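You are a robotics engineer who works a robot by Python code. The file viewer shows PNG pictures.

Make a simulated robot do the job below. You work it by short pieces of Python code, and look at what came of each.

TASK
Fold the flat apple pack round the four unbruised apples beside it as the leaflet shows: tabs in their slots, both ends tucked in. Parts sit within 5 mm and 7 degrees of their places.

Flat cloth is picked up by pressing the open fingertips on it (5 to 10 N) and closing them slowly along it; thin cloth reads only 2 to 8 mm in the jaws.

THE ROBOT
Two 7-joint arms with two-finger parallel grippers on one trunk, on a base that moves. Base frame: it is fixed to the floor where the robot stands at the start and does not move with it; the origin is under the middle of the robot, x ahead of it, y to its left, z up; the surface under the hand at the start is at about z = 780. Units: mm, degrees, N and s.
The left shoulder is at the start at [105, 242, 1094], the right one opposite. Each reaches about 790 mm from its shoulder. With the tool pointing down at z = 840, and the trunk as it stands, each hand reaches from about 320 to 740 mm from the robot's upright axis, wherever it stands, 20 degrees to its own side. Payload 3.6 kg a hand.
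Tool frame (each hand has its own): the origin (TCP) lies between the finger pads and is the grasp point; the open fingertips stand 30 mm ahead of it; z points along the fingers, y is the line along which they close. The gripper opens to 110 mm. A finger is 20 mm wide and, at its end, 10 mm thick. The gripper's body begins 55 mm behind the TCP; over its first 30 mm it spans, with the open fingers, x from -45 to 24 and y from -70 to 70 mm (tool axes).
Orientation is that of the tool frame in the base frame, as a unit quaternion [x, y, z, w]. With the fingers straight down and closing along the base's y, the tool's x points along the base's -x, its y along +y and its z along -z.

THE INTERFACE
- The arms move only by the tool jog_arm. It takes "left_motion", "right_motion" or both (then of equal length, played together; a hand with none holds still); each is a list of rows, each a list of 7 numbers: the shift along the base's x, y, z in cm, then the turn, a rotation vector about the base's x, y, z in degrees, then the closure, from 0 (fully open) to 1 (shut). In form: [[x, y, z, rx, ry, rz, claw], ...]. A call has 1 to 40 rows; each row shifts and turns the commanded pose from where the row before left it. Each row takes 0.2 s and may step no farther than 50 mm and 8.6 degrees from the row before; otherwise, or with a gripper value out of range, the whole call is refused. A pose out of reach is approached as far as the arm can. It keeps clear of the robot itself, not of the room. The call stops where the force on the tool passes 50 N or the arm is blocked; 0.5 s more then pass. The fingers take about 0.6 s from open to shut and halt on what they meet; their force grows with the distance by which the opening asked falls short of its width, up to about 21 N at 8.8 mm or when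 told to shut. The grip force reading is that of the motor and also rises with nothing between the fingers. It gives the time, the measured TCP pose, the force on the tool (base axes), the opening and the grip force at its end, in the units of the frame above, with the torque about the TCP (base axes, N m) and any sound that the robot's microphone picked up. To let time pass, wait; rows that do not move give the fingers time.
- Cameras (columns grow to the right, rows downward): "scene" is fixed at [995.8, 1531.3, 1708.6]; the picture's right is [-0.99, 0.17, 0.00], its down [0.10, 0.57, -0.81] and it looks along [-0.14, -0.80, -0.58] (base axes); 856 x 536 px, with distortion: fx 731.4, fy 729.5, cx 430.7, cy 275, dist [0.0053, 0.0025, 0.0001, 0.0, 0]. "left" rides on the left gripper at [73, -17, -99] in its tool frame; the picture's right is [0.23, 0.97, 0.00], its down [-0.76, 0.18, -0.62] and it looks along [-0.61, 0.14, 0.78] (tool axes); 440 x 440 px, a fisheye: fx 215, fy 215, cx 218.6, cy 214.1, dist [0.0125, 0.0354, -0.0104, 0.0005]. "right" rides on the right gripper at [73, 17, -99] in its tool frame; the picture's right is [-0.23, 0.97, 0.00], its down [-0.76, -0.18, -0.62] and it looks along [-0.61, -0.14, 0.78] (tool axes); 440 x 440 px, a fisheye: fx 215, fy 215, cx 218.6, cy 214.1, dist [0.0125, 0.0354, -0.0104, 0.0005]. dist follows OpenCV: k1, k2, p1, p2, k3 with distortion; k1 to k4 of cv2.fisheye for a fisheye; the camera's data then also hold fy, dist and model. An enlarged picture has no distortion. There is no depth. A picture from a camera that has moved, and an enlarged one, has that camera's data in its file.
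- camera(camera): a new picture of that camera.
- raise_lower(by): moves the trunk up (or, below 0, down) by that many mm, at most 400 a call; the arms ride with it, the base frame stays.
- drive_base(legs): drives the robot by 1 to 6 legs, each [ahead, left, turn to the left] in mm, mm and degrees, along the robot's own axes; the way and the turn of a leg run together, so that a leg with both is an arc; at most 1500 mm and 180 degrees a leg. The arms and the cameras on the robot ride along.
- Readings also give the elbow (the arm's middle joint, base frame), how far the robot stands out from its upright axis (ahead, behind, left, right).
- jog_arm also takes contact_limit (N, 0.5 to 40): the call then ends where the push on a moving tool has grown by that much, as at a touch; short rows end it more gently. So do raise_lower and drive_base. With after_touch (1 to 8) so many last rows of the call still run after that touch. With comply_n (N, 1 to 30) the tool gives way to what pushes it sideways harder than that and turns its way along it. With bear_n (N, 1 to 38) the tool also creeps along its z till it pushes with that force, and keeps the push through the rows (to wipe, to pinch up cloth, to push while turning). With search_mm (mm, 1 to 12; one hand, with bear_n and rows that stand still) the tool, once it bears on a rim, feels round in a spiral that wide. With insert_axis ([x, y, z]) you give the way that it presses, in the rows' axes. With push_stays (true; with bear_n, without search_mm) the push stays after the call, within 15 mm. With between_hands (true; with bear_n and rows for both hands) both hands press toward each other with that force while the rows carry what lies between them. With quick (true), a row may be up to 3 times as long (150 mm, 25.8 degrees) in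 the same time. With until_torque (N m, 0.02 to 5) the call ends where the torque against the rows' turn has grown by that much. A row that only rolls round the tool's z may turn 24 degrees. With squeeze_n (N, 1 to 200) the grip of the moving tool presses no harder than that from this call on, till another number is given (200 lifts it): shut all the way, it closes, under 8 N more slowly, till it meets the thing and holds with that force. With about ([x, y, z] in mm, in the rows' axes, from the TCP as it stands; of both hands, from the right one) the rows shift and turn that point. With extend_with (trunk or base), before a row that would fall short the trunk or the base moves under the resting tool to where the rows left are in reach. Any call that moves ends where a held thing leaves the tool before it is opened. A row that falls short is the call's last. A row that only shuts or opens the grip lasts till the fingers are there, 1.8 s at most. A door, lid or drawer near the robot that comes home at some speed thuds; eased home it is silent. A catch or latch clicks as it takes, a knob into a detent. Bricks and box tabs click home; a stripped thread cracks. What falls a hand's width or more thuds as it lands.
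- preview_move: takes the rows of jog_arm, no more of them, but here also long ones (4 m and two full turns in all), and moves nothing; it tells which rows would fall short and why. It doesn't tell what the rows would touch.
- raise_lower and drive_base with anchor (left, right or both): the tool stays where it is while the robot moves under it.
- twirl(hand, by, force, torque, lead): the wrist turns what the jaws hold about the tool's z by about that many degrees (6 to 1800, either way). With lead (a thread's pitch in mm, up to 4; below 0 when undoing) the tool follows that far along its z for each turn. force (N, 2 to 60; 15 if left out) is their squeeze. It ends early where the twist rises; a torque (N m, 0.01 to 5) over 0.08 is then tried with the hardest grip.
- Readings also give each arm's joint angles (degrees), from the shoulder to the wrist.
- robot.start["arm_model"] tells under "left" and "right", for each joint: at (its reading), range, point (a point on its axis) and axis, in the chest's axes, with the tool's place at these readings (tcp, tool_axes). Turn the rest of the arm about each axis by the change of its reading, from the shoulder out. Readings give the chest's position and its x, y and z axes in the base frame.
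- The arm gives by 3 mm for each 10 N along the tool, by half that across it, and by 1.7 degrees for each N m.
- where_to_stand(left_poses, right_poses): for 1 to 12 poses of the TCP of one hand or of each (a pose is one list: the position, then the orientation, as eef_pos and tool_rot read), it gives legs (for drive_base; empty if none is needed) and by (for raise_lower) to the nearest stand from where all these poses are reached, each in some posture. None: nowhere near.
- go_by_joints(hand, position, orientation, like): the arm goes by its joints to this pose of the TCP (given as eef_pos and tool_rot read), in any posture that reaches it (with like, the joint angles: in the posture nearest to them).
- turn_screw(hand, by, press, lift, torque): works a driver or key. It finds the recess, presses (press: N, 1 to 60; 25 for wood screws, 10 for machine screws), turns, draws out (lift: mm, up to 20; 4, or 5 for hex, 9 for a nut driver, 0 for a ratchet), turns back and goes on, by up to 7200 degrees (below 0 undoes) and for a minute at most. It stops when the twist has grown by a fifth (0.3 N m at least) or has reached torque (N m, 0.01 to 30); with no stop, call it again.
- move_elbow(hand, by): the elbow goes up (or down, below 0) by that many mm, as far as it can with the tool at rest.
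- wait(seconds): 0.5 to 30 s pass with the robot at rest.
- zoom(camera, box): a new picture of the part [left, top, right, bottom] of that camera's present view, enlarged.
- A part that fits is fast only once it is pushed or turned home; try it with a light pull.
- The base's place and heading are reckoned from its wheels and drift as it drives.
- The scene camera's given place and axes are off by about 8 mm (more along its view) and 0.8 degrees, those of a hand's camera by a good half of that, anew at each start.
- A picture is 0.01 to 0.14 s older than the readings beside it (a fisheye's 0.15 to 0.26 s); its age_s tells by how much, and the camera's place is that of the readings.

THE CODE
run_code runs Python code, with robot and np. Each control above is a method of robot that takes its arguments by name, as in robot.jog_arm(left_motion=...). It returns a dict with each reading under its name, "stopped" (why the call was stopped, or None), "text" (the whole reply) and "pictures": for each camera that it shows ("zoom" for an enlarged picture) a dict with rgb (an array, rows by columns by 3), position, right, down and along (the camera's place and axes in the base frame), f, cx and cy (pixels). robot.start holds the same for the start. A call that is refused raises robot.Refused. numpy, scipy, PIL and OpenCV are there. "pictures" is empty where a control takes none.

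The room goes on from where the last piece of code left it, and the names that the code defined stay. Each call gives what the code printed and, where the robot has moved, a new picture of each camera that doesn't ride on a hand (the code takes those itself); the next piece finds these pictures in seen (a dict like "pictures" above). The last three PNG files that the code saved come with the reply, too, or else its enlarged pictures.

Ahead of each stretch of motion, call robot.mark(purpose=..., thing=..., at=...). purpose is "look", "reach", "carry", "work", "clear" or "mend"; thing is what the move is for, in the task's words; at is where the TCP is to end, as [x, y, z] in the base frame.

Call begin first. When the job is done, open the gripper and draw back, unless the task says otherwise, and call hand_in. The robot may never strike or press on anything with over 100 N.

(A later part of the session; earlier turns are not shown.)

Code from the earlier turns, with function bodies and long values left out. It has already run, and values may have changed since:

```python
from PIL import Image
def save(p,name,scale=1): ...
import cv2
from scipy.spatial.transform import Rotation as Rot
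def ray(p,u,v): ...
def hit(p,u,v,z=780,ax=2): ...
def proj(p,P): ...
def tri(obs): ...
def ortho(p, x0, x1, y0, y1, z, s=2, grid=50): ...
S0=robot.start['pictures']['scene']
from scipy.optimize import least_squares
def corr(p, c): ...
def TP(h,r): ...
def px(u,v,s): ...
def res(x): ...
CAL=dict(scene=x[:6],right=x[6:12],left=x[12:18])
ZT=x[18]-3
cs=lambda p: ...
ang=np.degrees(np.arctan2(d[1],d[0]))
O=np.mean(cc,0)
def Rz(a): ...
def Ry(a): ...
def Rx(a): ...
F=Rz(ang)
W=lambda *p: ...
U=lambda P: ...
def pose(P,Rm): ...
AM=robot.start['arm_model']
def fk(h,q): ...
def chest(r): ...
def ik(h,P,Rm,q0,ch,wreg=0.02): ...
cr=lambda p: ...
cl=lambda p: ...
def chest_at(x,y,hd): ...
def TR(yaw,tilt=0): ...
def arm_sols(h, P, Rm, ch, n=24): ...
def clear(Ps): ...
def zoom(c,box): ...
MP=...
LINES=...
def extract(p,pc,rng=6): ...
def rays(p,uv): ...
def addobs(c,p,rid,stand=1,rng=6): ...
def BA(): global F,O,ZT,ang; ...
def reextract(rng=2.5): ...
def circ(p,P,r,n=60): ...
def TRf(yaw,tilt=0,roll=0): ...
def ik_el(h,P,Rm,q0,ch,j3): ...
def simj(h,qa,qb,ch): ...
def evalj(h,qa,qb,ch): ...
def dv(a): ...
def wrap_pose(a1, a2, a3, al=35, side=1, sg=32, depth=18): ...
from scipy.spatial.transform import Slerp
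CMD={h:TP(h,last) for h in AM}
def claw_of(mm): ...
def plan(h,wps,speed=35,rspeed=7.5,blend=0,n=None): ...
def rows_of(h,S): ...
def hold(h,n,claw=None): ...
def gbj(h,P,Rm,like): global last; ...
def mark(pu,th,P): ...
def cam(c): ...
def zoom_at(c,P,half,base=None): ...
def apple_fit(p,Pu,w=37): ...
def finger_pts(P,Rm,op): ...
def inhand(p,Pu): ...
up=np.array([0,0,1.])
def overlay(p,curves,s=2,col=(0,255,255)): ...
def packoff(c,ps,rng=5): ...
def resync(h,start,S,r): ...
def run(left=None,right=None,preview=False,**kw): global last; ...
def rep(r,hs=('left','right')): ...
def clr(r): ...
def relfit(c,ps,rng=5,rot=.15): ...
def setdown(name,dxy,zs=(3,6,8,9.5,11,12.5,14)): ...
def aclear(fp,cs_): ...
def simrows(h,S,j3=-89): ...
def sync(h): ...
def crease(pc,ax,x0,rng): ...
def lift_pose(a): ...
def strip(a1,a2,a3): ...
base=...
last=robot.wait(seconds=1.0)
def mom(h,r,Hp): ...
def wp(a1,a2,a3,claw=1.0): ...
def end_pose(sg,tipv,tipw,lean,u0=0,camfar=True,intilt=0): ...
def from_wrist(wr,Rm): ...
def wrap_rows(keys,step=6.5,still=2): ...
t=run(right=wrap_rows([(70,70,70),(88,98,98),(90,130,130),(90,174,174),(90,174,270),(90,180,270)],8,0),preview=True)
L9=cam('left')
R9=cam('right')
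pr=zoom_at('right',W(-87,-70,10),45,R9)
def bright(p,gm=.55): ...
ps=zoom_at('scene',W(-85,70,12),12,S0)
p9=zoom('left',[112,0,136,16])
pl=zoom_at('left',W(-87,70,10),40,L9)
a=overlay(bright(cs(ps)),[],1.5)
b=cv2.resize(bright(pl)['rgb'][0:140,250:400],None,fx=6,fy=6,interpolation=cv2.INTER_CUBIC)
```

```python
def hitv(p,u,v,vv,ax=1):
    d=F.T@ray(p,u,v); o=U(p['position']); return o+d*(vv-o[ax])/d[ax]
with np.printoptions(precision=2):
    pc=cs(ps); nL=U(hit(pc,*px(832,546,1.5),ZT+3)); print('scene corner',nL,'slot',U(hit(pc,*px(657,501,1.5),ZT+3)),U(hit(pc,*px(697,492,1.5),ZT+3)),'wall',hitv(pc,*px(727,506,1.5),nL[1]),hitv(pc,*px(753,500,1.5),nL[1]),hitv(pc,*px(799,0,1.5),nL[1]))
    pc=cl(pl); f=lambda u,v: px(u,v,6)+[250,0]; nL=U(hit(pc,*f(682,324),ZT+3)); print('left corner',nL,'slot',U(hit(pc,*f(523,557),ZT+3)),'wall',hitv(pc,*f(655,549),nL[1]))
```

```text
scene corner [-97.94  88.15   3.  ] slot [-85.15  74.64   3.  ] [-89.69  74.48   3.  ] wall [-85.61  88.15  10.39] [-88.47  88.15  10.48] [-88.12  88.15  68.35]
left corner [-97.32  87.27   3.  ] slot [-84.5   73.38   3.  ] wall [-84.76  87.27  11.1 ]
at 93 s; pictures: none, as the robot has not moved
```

```python
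Pq,Rq=CMD['right']; Pq=Pq+F@[-.4,0,0]
mark('work','tabs of the apple pack into their slots',Pq-8.5*up)
r=run(right=[(Pq-z*up,Rq,1.0) for z in (1.5,3,4.5,5.5,6.5,7.5,8.3,9,9.6,9.6,9.6)],contact_limit=14)
print(r['text'])
ps=zoom_at('scene',W(-85,70,12),14,S0); Image.fromarray(overlay(bright(cs(ps)),[],1.3)).save('a.png')
R9=cam('right'); L9=cam('left')
Image.fromarray(np.hstack([overlay(cr(R9),strip(90,180,270),2),overlay(cl(L9),strip(90,180,270),2)])).save('c.png')
```

```text
t 95.4 stopped None chest [311.8, -42.2, 1100.3] ['heard: click, click, click, click, click, click']
  right uvw [-88.1 -95.4  65.9] err [-1.3 -0.6  1.2] [ 0.2  0.3 -0. ] F [-1.7  2.5  6.6] M [23. -6.  3.] open 2.3 21.3 
    q [ 122.   17. -143.  132.  -56.  -19.  -35.] el [ -62. -444.  390.]
time_s: 95.4
left_eef_pos: [621.5, 292.1, 904.2]
left_tool_rot: [-0.086, 0.996, -0.001, 0.0]
left_ft_force: [0.1, 0.2, -0.2]
left_mean force: [-0.14, -0.08, -0.29]
left_wrist_torque: [0.06, 0.0, 0.01]
left_opening: 40.6
left_gripper_force: 0.0
left_joint angles: [115.7, 78.6, -103.3, 130.4, 124.1, -105.4, 94.7]
left_elbow: [421.5, 496.9, 1108.1]
right_eef_pos: [539.9, -23.2, 845.4]
right_tool_rot: [0.571, 0.678, 0.296, -0.356]
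right_ft_force: [-2.1, 2.2, 6.6]
right_mean force: [-0.67, 2.44, 6.67]
right_wrist_torque: [0.24, -0.02, 0.03]
right_opening: 2.3
right_gripper_force: 21.3
right_joint angles: [122.4, 17.2, -143.1, 132.5, -55.6, -18.8, -35.4]
right_elbow: [626.4, -362.1, 1169.0]
right joints allow a turn about the tool's z of: [350.0, -140.0]
trunk travel left (down, up): [-213.0, 550.0]
robot x, y, heading: [227.1, -44.0, -0.3]
stands out: [459.0, 308.0, 610.0, 387.0]
chest position: [311.8, -42.2, 1100.3]
chest axes: [[0.9717, -0.0019, -0.2363], [0.0019, 1.0, -0.0003], [0.2363, -0.0001, 0.9717]]
heard: click, click, click, click, click, click
at 95 s; pictures: scene, a.png, c.png
```

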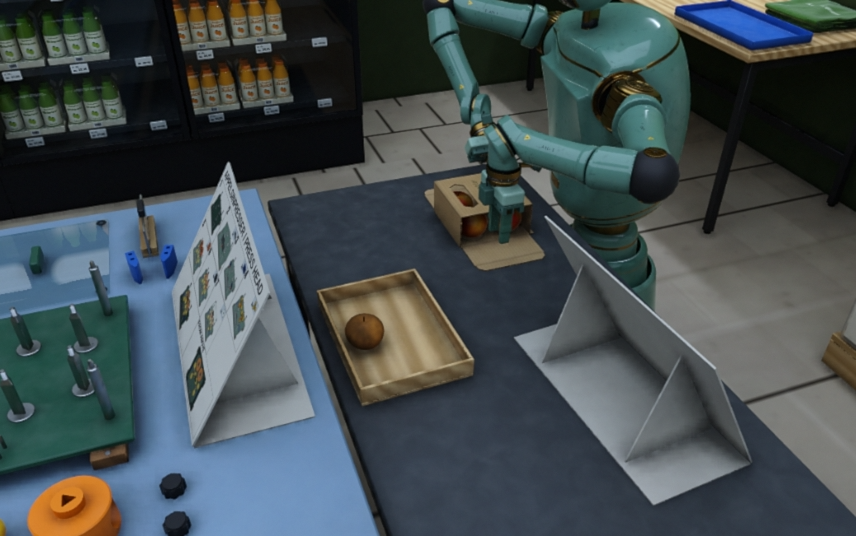

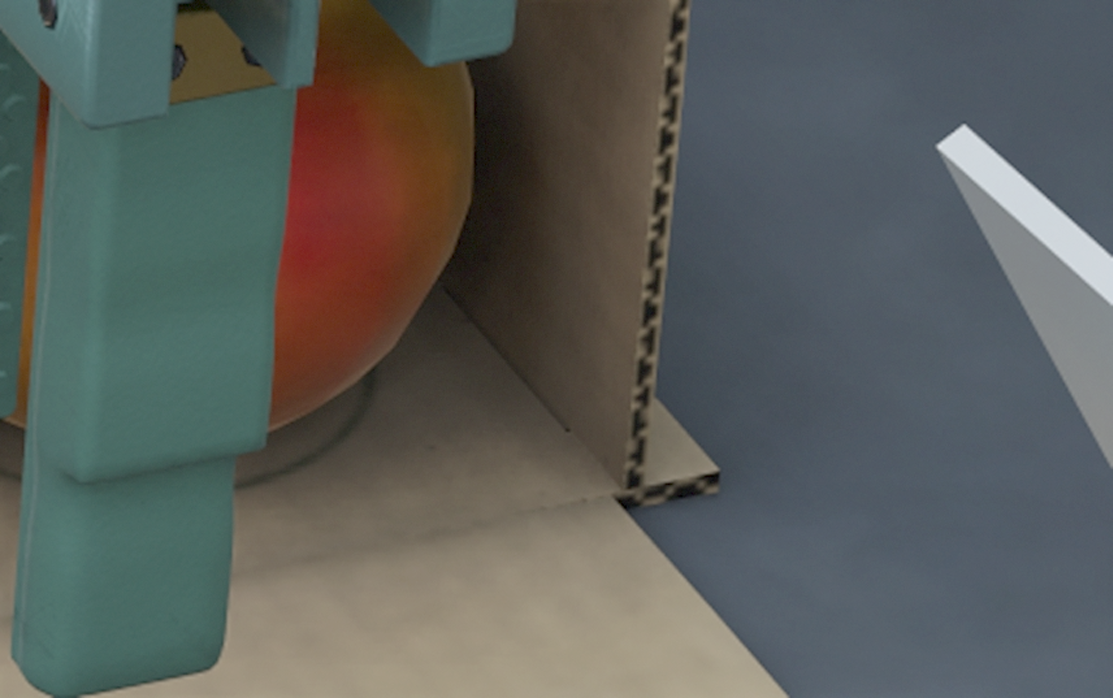

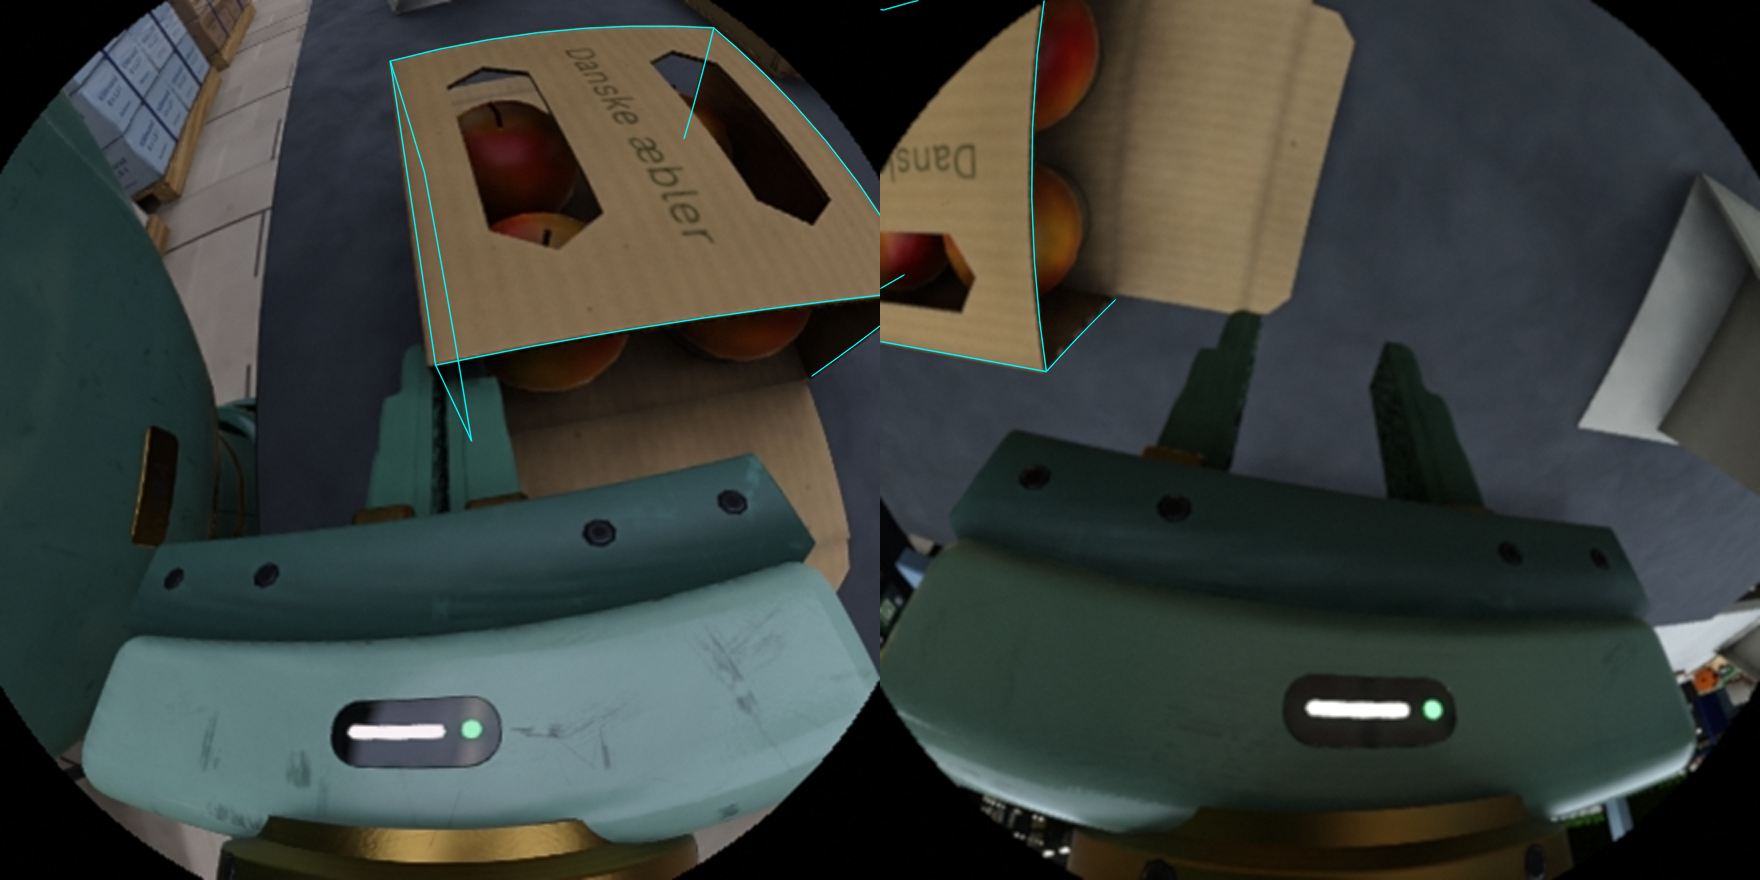

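```python
mark('work','tabs of the apple pack, light pull',Pq-6.5*up)
r=run(right=[(Pq-z*up,Rq,1.0) for z in (8,6.5,6.5,6.5,6.5)]); print(F.T@r['right_mean force'])
ps=zoom_at('scene',W(-85,70,12),14,S0); Image.fromarray(overlay(bright(cs(ps)),[],1.3)).save('a.png')
# look for a stand for the two ends
def chest_from(r,du,dv_,dh,dz=0):
    cp_,cR_=chest(r); b=np.array([*r['robot x, y, heading'][:2],0]); Rm=Rz(dh); return b+F@[du,dv_,0]+Rm@(cp_-b)+[0,0,dz],Rm@cR_
print(U([*last['robot x, y, heading'][:2],ZT]))
for st in ((-90,0,0),(-60,0,10),(-80,-20,10),(0,0,25)):
  ch=chest_from(last,*st); print(st,[U(ch[0]+ch[1]@np.array(AM[h]['point'][1])).round(0) for h in AM])
  for h,sg,cf,qq in (('left',1,False,[116,79,-103,130,124,-105,95.]),('right',-1,False,[110,19,-115,118,-117,76,-112.]),('right',-1,False,[110,19,-115,118,60,-76,100.]),('right',-1,True,[110,19,-115,118,60,-76,-80.])):
    q=np.array(qq)
    if h=='right' and st[0]!=-60: continue
    print(' ',h,cf)
    for a in ((170,0,3),(165,38,50),(155,50,-18),(105,70,54)):
        P,Rm=end_pose(sg,*a,u0=-20,camfar=cf); q,e,Ps=ik_el(h,P,Rm,q,ch,-105); print('    ',a,q.round(0),round(e,1),U(Ps[3]).round(0),U(Ps[5]).round(0),round(clear(Ps)))
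```

```text
t 96.5 stopped None chest [312.3, -42.6, 1100.2] ['heard: click, click, click']
  right uvw [-87.8 -95.5  66.2] err [-1.  -0.8 -1.6] [0.1 0.5 0.1] F [-1.3 -1.8 -1.6] M [15. -4. -1.] open 2.3 20.8 
    q [ 122.   17. -143.  132.  -55.  -19.  -35.] el [ -62. -444.  390.]
[-0.9 -0.5 -2.1]
[-399.8  -61.7    0. ]
(-90, 0, 0) [array([-345.,  160.,  316.]), array([-429., -316.,  316.])]
  left False
     (170, 0, 3) [ 100.   71. -105.  123.  105.  -86.   88.] 0.0 [-167.  417.  300.] [-20. 181. 220.] 169
     (165, 38, 50) [  93.   87. -105.  110.  152.  -57.   17.] 0.0 [-251.  458.  301.] [-20. 333. 179.] 75
     (155, 50, -18) [ 107.   55. -105.  123.  121. -119.  119.] 0.0 [-102.  358.  319.] [-20.  87. 259.] 177
     (105, 70, 54) [  96.   84. -105.  116.  150.  -50.   23.] 0.0 [-232.  451.  301.] [-20. 283. 199.] 121
(-60, 0, 10) [array([-355.,  181.,  316.]), array([-356., -302.,  316.])]
  left False
     (170, 0, 3) [ 100.   56. -105.  120.  105.  -87.   91.] 0.0 [-158.  424.  297.] [-20. 181. 220.] 163
     (165, 38, 50) [  94.   74. -105.  110.  149.  -56.   21.] 0.0 [-247.  474.  291.] [-20. 333. 179.] 75
     (155, 50, -18) [ 107.   40. -105.  120.  122. -117.  120.] 0.0 [-97. 358. 323.] [-20.  87. 259.] 175
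     (105, 70, 54) [  97.   70. -105.  116.  147.  -48.   27.] 0.0 [-224.  465.  294.] [-20. 283. 199.] 118
  right False
     (170, 0, 3) [ 101.   34. -105.  116. -125.   87. -123.] 0.0 [ -83. -454.  294.] [ -20. -182.  220.] 586
     (165, 38, 50) [  94.   59. -105.  117.  -73.   39. -158.] 0.0 [-177. -556.  277.] [ -20. -334.  179.] 735
     (155, 50, -18) [ 108.   17. -105.  107. -128.  115. -128.] 0.0 [ -50. -366.  331.] [-20. -87. 259.] 496
     (105, 70, 54) [  97.   52. -105.  119.  -74.   32. -146.] 0.0 [-144. -531.  283.] [ -20. -283.  199.] 686
  right False
     (170, 0, 3) [ 101.   34. -105.  116.  106.  -87.  108.] 0.0 [ -83. -454.  294.] [ -20. -181.  220.] 586
     (165, 38, 50) [  94.   59. -105.  117.  127.  -39.   42.] 0.0 [-177. -556.  278.] [ -20. -333.  179.] 735
     (155, 50, -18) [ 108.   17. -105.  107.  128. -115.  128.] 0.0 [ -50. -366.  331.] [-20. -87. 259.] 495
     (105, 70, 54) [  97.   52. -105.  119.  123.  -32.   51.] 0.0 [-144. -531.  284.] [ -20. -283.  199.] 686
  right True
     (170, 0, 3) [ 101.   34. -105.  116.  106.  -87.  -72.] 0.0 [ -83. -454.  294.] [ -20. -181.  220.] 586
     (165, 38, 50) [  94.   59. -105.  117.  127.  -39. -138.] 0.0 [-177. -556.  278.] [ -20. -333.  179.] 735
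     (155, 50, -18) [ 108.   17. -105.  107.  128. -115.  -52.] 0.0 [ -50. -366.  331.] [-20. -87. 259.] 495
     (105, 70, 54) [  97.   52. -105.  119.  123.  -32. -129.] 0.0 [-144. -531.  284.] [ -20. -283.  199.] 686
(-80, -20, 10) [array([-375.,  161.,  316.]), array([-376., -322.,  316.])]
  left False
     (170, 0, 3) [ 101.   57. -105.  116.  107.  -86.   85.] 0.0 [-182.  408.  299.] [-20. 181. 220.] 177
     (165, 38, 50) [  95.   73. -105.  103.  154.  -60.   19.] 0.0 [-260.  451.  291.] [-20. 333. 179.] 75
     (155, 50, -18) [ 107.   42. -105.  116.  121. -116.  113.] 0.0 [-125.  349.  323.] [-20.  87. 259.] 198
     (105, 70, 54) [  98.   70. -105.  110.  152.  -53.   23.] 0.0 [-241.  443.  295.] [-20. 283. 199.] 122
(0, 0, 25) [array([-362.,  200.,  316.]), array([-237., -267.,  316.])]
  left False
     (170, 0, 3) [ 100.   37. -105.  119.  106.  -88.   94.] 0.0 [-150.  430.  293.] [-20. 181. 220.] 157
     (165, 38, 50) [  95.   57. -105.  110.  145.  -55.   26.] 0.0 [-243.  488.  280.] [-20. 333. 179.] 75
     (155, 50, -18) [ 108.   21. -105.  117.  123. -115.  120.] 0.0 [-92. 358. 329.] [-20.  87. 259.] 173
     (105, 70, 54) [  97.   52. -105.  115.  143.  -47.   31.] 0.0 [-217.  476.  286.] [-20. 283. 199.] 115
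at 97 s; pictures: scene, a.png
```

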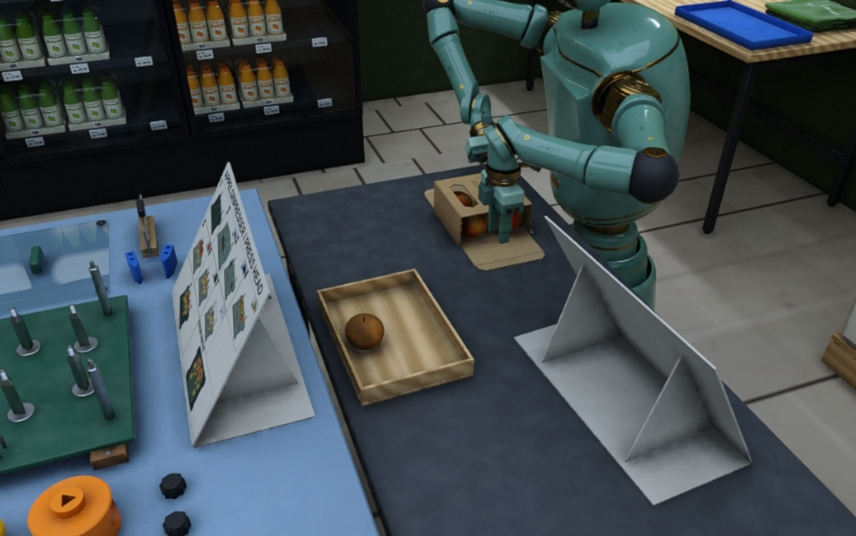

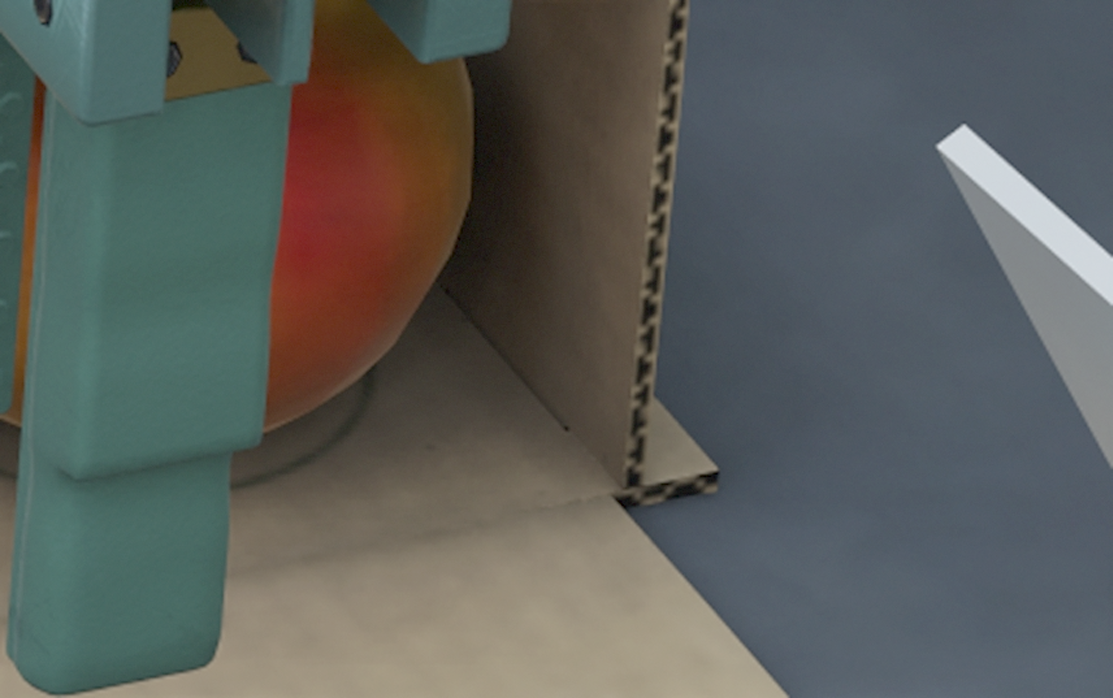

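```python
Pr=Pq-7.7*up
mark('clear','front wall of the apple pack',Pr+F@[0,-45,10])
r=run(right=[(Pr,Rq,1.0),(Pr,Rq,1.0),(Pr+F@[-.5,0,0],Rq,claw_of(9)),(Pr+F@[-1,0,0],Rq,claw_of(9)),(Pr+F@[-1,0,0],Rq,claw_of(9)),(Pr+F@[-1,0,0],Rq,claw_of(9))]); print(F.T@r['right_mean force'])
ps=zoom_at('scene',W(-60,60,25),30,S0); Image.fromarray(overlay(bright(cs(ps),.7),[],1.3)).save('a.png')
R9=cam('right'); L9=cam('left')
Image.fromarray(np.hstack([overlay(cr(R9),strip(90,180,270),2),overlay(cl(L9),strip(90,180,270),2)])).save('c.png')
```

```text
t 98.2 stopped None chest [312.2, -42.4, 1100.2] []
  right uvw [-88.5 -93.1  67.2] err [-0.7  1.7  0.6] [ 0.1  0.4 -0.1] F [ 0.1 -0.6  0.3] M [-3.  2.  2.] open 8.5 0.1 
    q [ 123.   17. -143.  133.  -55.  -19.  -36.] el [ -64. -439.  394.]
[-0.3 -0.3  0.4]
at 98 s; pictures: scene, a.png, c.png
```

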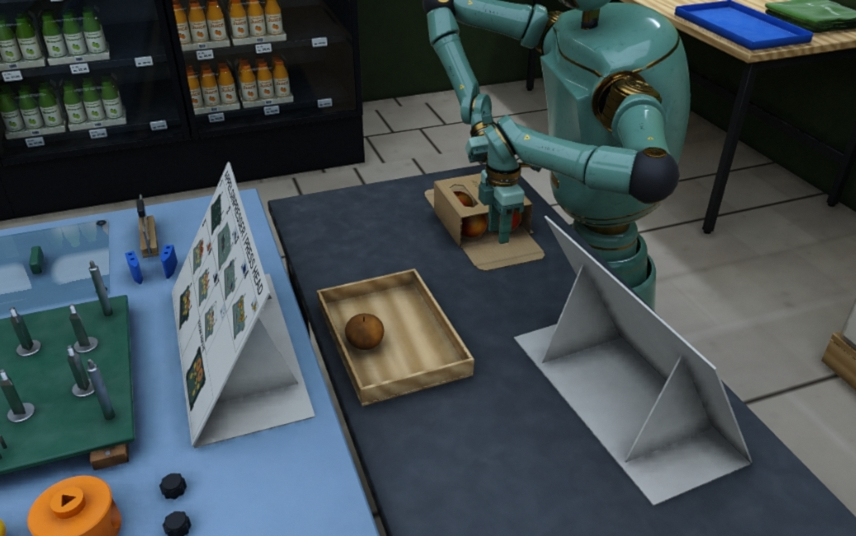

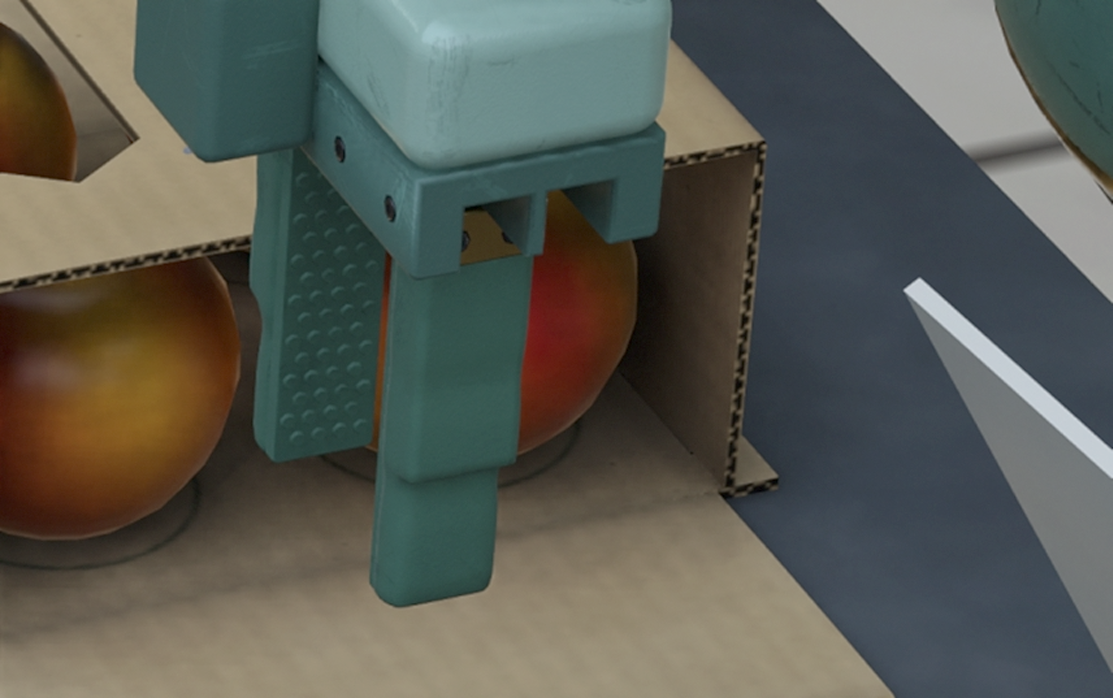

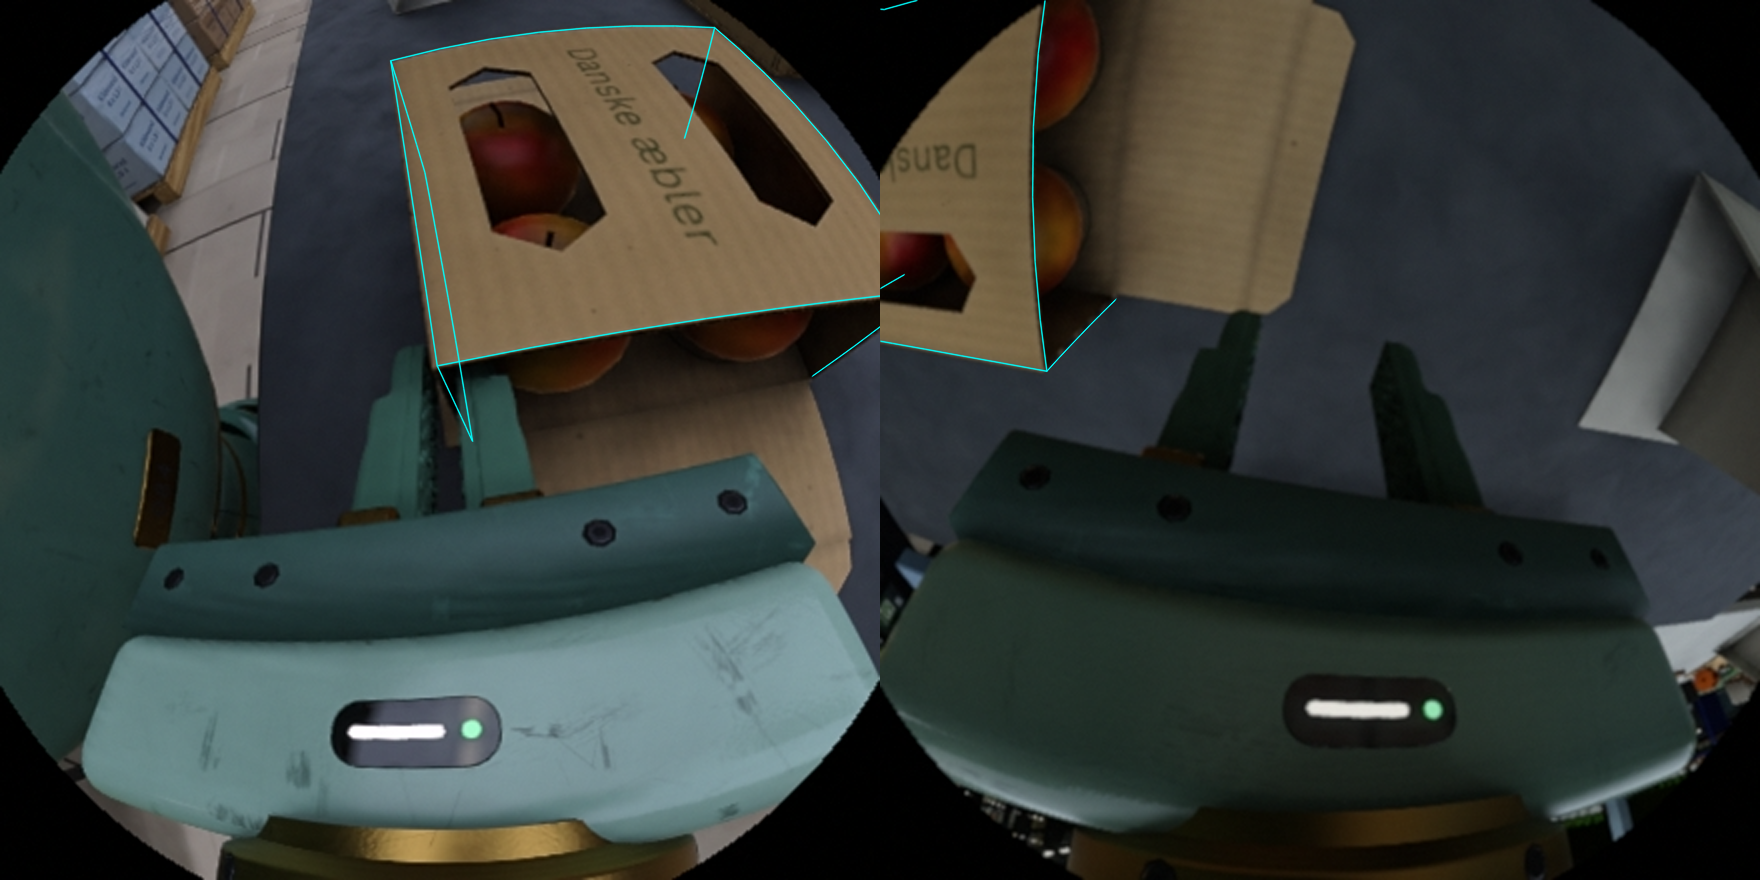

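```python
def Rend(sg,lean):
    z=np.array([0,-sg*np.sin(np.radians(lean)),-np.cos(np.radians(lean))]); x=np.array([-sg*1.,0,0]); return F@np.stack([x,np.cross(z,x),z],1)
P0,R0_=CMD['right']
wps=[(P0+F@[0,-28,3],R0_,claw_of(9)),(P0+F@[15,-60,18],Slerp([0,1],Rot.from_matrix([R0_,Rend(-1,4)]))(.15).as_matrix(),claw_of(20)),(W(-20,-175,95),Rend(-1,4),claw_of(56))]
S=plan('right',wps,speed=[14,25,30],rspeed=8,blend=.5)
if 'short' not in run(right=S,preview=True):
    mark('reach','right tuck flap of the apple pack',W(-20,-163,32))
    run(right=S)
    R9=cam('right'); save(R9,'a.png',1.5)
```

```text
16 rows: every row is in reach
t 101.9 stopped None chest [312.8, -41.2, 1099.2] []
  right uvw [ -20.7 -175.8   94.1] err [-0.7 -0.8 -0.9] [0.2 0.1 0.1] F [ 0.1 -0.1 -1.4] M [-2. -3. -3.] open 54.8 0.0 
    q [ 144.    4. -138.  122.  129.  -39.  -96.] el [ -91. -363.  502.]
at 102 s; pictures: scene, a.png
```

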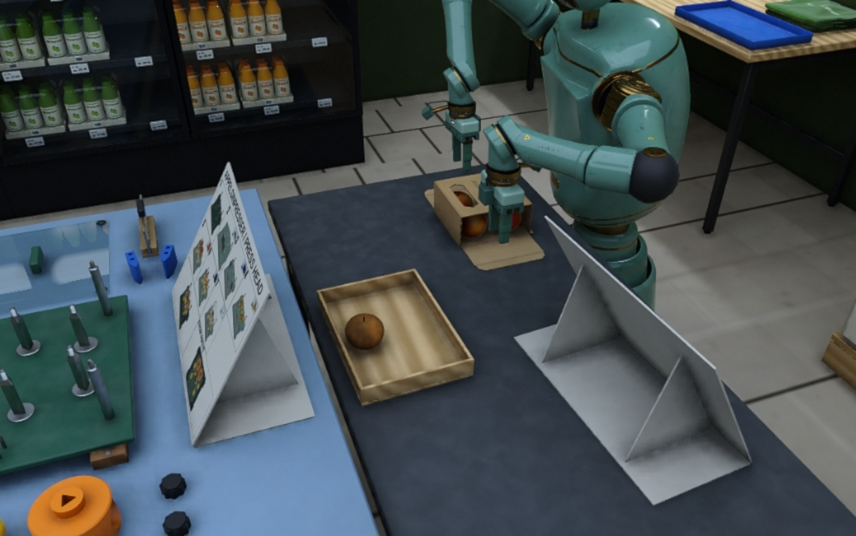

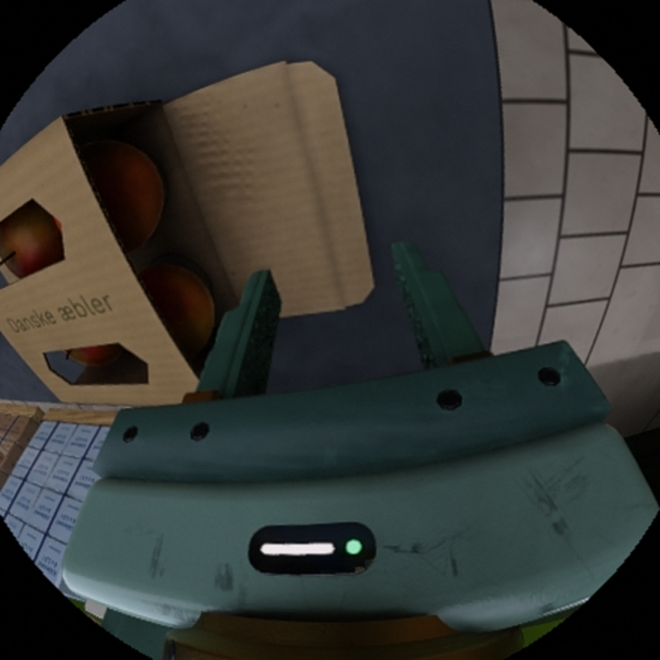

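```python
mark('reach','tuck flaps of the apple pack',W(-20,163,32))
last=robot.drive_base(legs=[[-50,-5,12]],anchor='both'); rep(last); print(last['robot x, y, heading'])
last=robot.wait(seconds=0.5)
LINES_ALL=list(LINES)
def flapfit(c,ps,rng=7):
    """pack pose seen by this camera from the flat end flap's edges: du,dv,dw,dyaw"""
    E=[]
    for p in ps:
        pc=corr(p,CAL[c]); q=dict(p); q['rgb']=np.clip(p['rgb']*1.15,0,255).astype(np.uint8)
        for a in extract(q,pc,rng):
            if a[0]=='l' and LINES[a[1]][2] in('eu','vt') and (U(hit(pc,a[2],a[3],ZT+3))[1]>0)==(c!='right'): E.append((a[1],F.T@ray(pc,a[2],a[3])))
    o=U(pc['position']); D=np.array([e[1] for e in E]); sg=-1 if c=='right' else 1; c0=np.array([0,sg*160.])
    def f(x):
        Qs=(o+D*((3+x[2]-o[2])/D[:,2])[:,None])[:,:2]; Qs=(Qs-c0-x[:2])@Rz(x[3])[:2,:2]+c0
        return np.array([Q[LINES[i][0]]-LINES[i][1]*MP[LINES[i][2]] for (i,_),Q in zip(E,Qs)]+list(x*.03))
    s=least_squares(f,np.zeros(4),loss='soft_l1',f_scale=.4); s=least_squares(f,s.x,loss='cauchy',f_scale=.4)
    with np.printoptions(precision=2): print(c,'flap offset',s.x,len(E),int((abs(s.fun[:-4])<.6).sum()),sorted(set(e[0] for e in E)))
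    return s.x
def flap(sg,th=0,ph=0):
    h=np.array([0,sg*86.5,1.5]); e=lambda a:np.array([0,sg*np.cos(np.radians(a)),np.sin(np.radians(a))]); k=h+77.5*e(th); t=k+23.9*e(th+ph); u=np.array([1.,0,0])
    return [[h+83.4*u,k+83.4*u,k-83.4*u,h-83.4*u],[k+82*u,k+12.5*e(th+ph)+79.5*u,t+67*u,t-67*u,k+12.5*e(th+ph)-79.5*u,k-82*u]]
L9=cam('left'); R9=cam('right'); pl=zoom_at('left',W(0,140,3),100,L9); pr=zoom_at('right',W(0,-140,3),100,R9); ps=zoom_at('scene',W(0,140,3),36,S0)
xl=flapfit('left',[L9,pl]); xr=flapfit('right',[R9,pr]); xs=flapfit('scene',[ps])
Image.fromarray(np.hstack([overlay(cl(L9),strip(90,180,270)+flap(1),2),overlay(cr(R9),strip(90,180,270)+flap(-1),2)])).save('c.png')
```

```text
t 104.5 stopped None chest [261.5, -36.5, 1099.0] []
  left uvw [ 48.8 198.8 124.5] err [-1.2 -1.2 -0.5] [-0.2 -0.1  0.1] F [ 0.1 -0.   0.4] M [ 1. -0. -1.] open 40.6 0.1 
    q [ 112.   51. -100.  108.  125. -102.   86.] el [-142.  412.  345.]
  right uvw [ -21.  -176.7   94.8] err [-1.  -1.7 -0.2] [ 0.3  0.2 -0.2] F [ 0.4 -0.5 -0.1] M [ 1. -2.  1.] open 54.8 0.1 
    q [ 146.   16. -147.  123.  128.  -40.  -97.] el [ -98. -364.  505.]
[179.8, -52.8, 11.6]
left flap offset [ 1.47 -3.67 -0.15 -0.39] 35 33 [2, 3, 7]
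right flap offset [-3.68 -4.49 -0.67 -0.42] 34 34 [4, 6, 8]
scene flap offset [-0.21  0.87  0.24 -0.23] 20 20 [2, 3, 7]
at 105 s; pictures: scene, c.png
```

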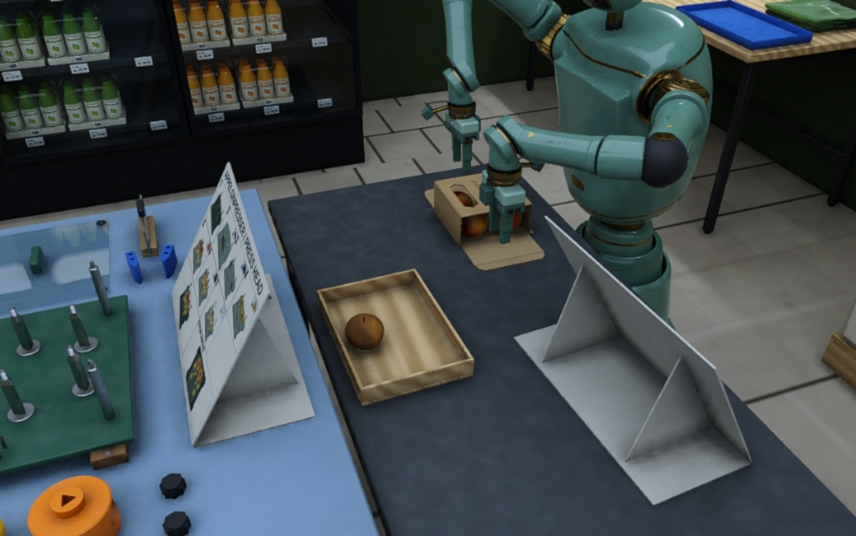

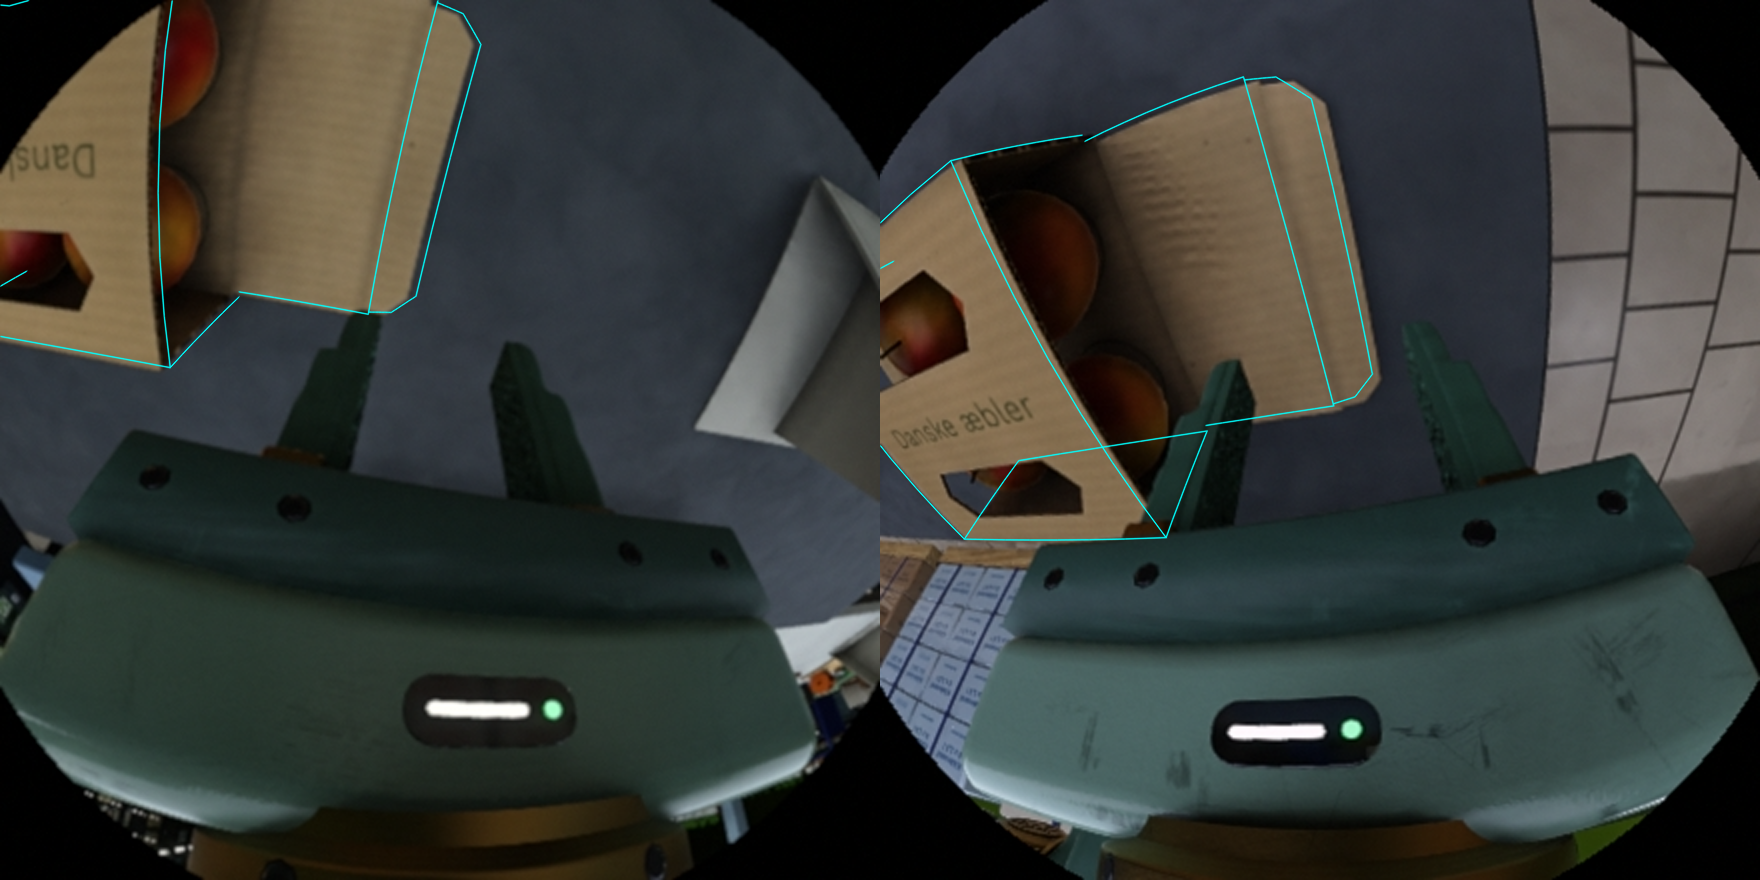

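```python
SR_=np.eye(3); St_=np.zeros(3)
def cs(p):
    q=corr(p,CAL['scene']); q['position']=SR_@q['position']+St_
    for k in ('right','down','along'): q[k]=SR_@q[k]
    return q
Os=O+F@[-.7,.87,0]; Fs=F@Rz(-.2)
O=O+F@[-1.1,-4.1,0]; ang-=.45; F=Rz(ang)
SR_=F@Fs.T; St_=O-SR_@Os
SG=dict(left=1,right=-1); U0=-20
for h in AM: CMD[h]=((CMD[h][0]+TP(h,last)[0])/2,CMD[h][1])
ADJ=dict(left=np.zeros(3),right=np.zeros(3))
def poseF(h,v,w,lean,g,f=1,claw=None):
    """pad tip edge of the outer (f=1) or inner (f=-1) finger, or the middle (0), at outward distance v and height w"""
    sg=SG[h]; Rm=Rend(sg,lean); out=np.array([0,sg*np.cos(np.radians(lean)),-np.sin(np.radians(lean))])
    return W(np.array([U0,sg*v,w])+ADJ[h]-f*g/2*out)-30*Rm[:,2],Rm,claw_of(g) if claw is None else claw
G=56
Ss={h:plan(h,[poseF(h,194,22,4,G),poseF(h,193,4.5,4,G)],speed=[28,12],blend=.5) for h in AM}
n=max(map(len,Ss.values())); Ss={h:plan(h,[poseF(h,194,22,4,G),poseF(h,193,4.5,4,G)],speed=[28,12],blend=.5,n=n) for h in AM}
mark('reach','tuck flaps of the apple pack',poseF('left',188,.6,4,G)[0])
if 'short' not in run(**Ss,preview=True):
    run(**Ss)
    for h in AM:
        r=run(**{h:[poseF(h,193,w,4,G) for w in (3,2,1,0,-1,-2,-3)]},contact_limit=3)
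        print(h,'cmd rel to nominal touch',F.T@(CMD[h][0]-poseF(h,193,.6,4,G)[0]))
last=robot.wait(seconds=1); print([(F.T@last[h+'_ft_force'],last[h+'_opening']) for h in AM])
L9=cam('left'); R9=cam('right'); pl=zoom_at('left',W(U0,188,3),30,L9); pr=zoom_at('right',W(U0,-188,3),30,R9)
xl=flapfit('left',[L9,pl]); xr=flapfit('right',[R9,pr])
Image.fromarray(np.hstack([overlay(bright(cl(pl)),[],2),overlay(bright(cr(pr)),[],2)])).save('c.png')
ps=zoom_at('scene',W(U0,170,10),20,S0); Image.fromarray(overlay(bright(cs(ps),.7),[],1.3)).save('a.png')
```

```text
7 rows: every row is in reach
t 106.8 stopped None chest [262.4, -35.6, 1100.9] []
  left uvw [-19.7 166.9  37.2] err [ 0.3 -0.3  0.9] [-0.1 -0.1  0.1] F [ 0.1 -0.8  0.2] M [-2. -4.  2.] open 55.9 0.0 
    q [  99.   54. -103.  121.  106.  -88.   92.] el [-156.  428.  293.]
  right uvw [ -20.3 -168.1   35.9] err [-0.3 -1.  -0.4] [ 0.3  0.3 -0.2] F [-0.4  0.4 -0.5] M [ 3. -0.  1.] open 54.8 0.1 
    q [ 133.   18. -144.  121.  110.  -41.  -83.] el [ -55. -368.  445.]
t 108.2 stopped stopped in row 5 (left hand): the force on the tool changed by as much as was asked; the commanded pose now lies on the row's line, as far along as the tool got chest [262.7, -35.6, 1100.8] []
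  left uvw [-20.2 167.   33.3] err [-0.2 -0.2  0. ] [-0.  -0.   0.1] F [ 0.6 -0.6  2.9] M [5. 1. 0.] open 56.0 0.1 
    q [  99.   54. -103.  121.  106.  -87.   92.] el [-159.  427.  293.]
left cmd rel to nominal touch [0.  0.  0.9]
t 109.8 stopped stopped in row 5 (right hand): the force on the tool changed by as much as was asked; the commanded pose now lies on the row's line, as far along as the tool got chest [262.6, -35.6, 1101.0] []
  right uvw [ -18.7 -168.    33. ] err [ 1.3 -0.8  0. ] [ 0.   0.2 -0.3] F [-1.   0.7  1.2] M [-1.  1. -1.] open 56.7 0.0 
    q [ 130.   22. -140.  120.  108.  -47.  -80.] el [ -54. -383.  426.]
right cmd rel to nominal touch [0.  0.  0.6]
[(array([-0.2, -1. ,  0. ]), 55.8), (array([-0.8,  0.6,  2. ]), 56.8)]
left flap offset [ 0.99 -0.29  1.62  0.01] 11 11 [2, 7]
right flap offset [-1.03  2.31 -0.17 -0.01] 20 20 [4, 6, 8]
at 111 s; pictures: scene, c.png, a.png
```

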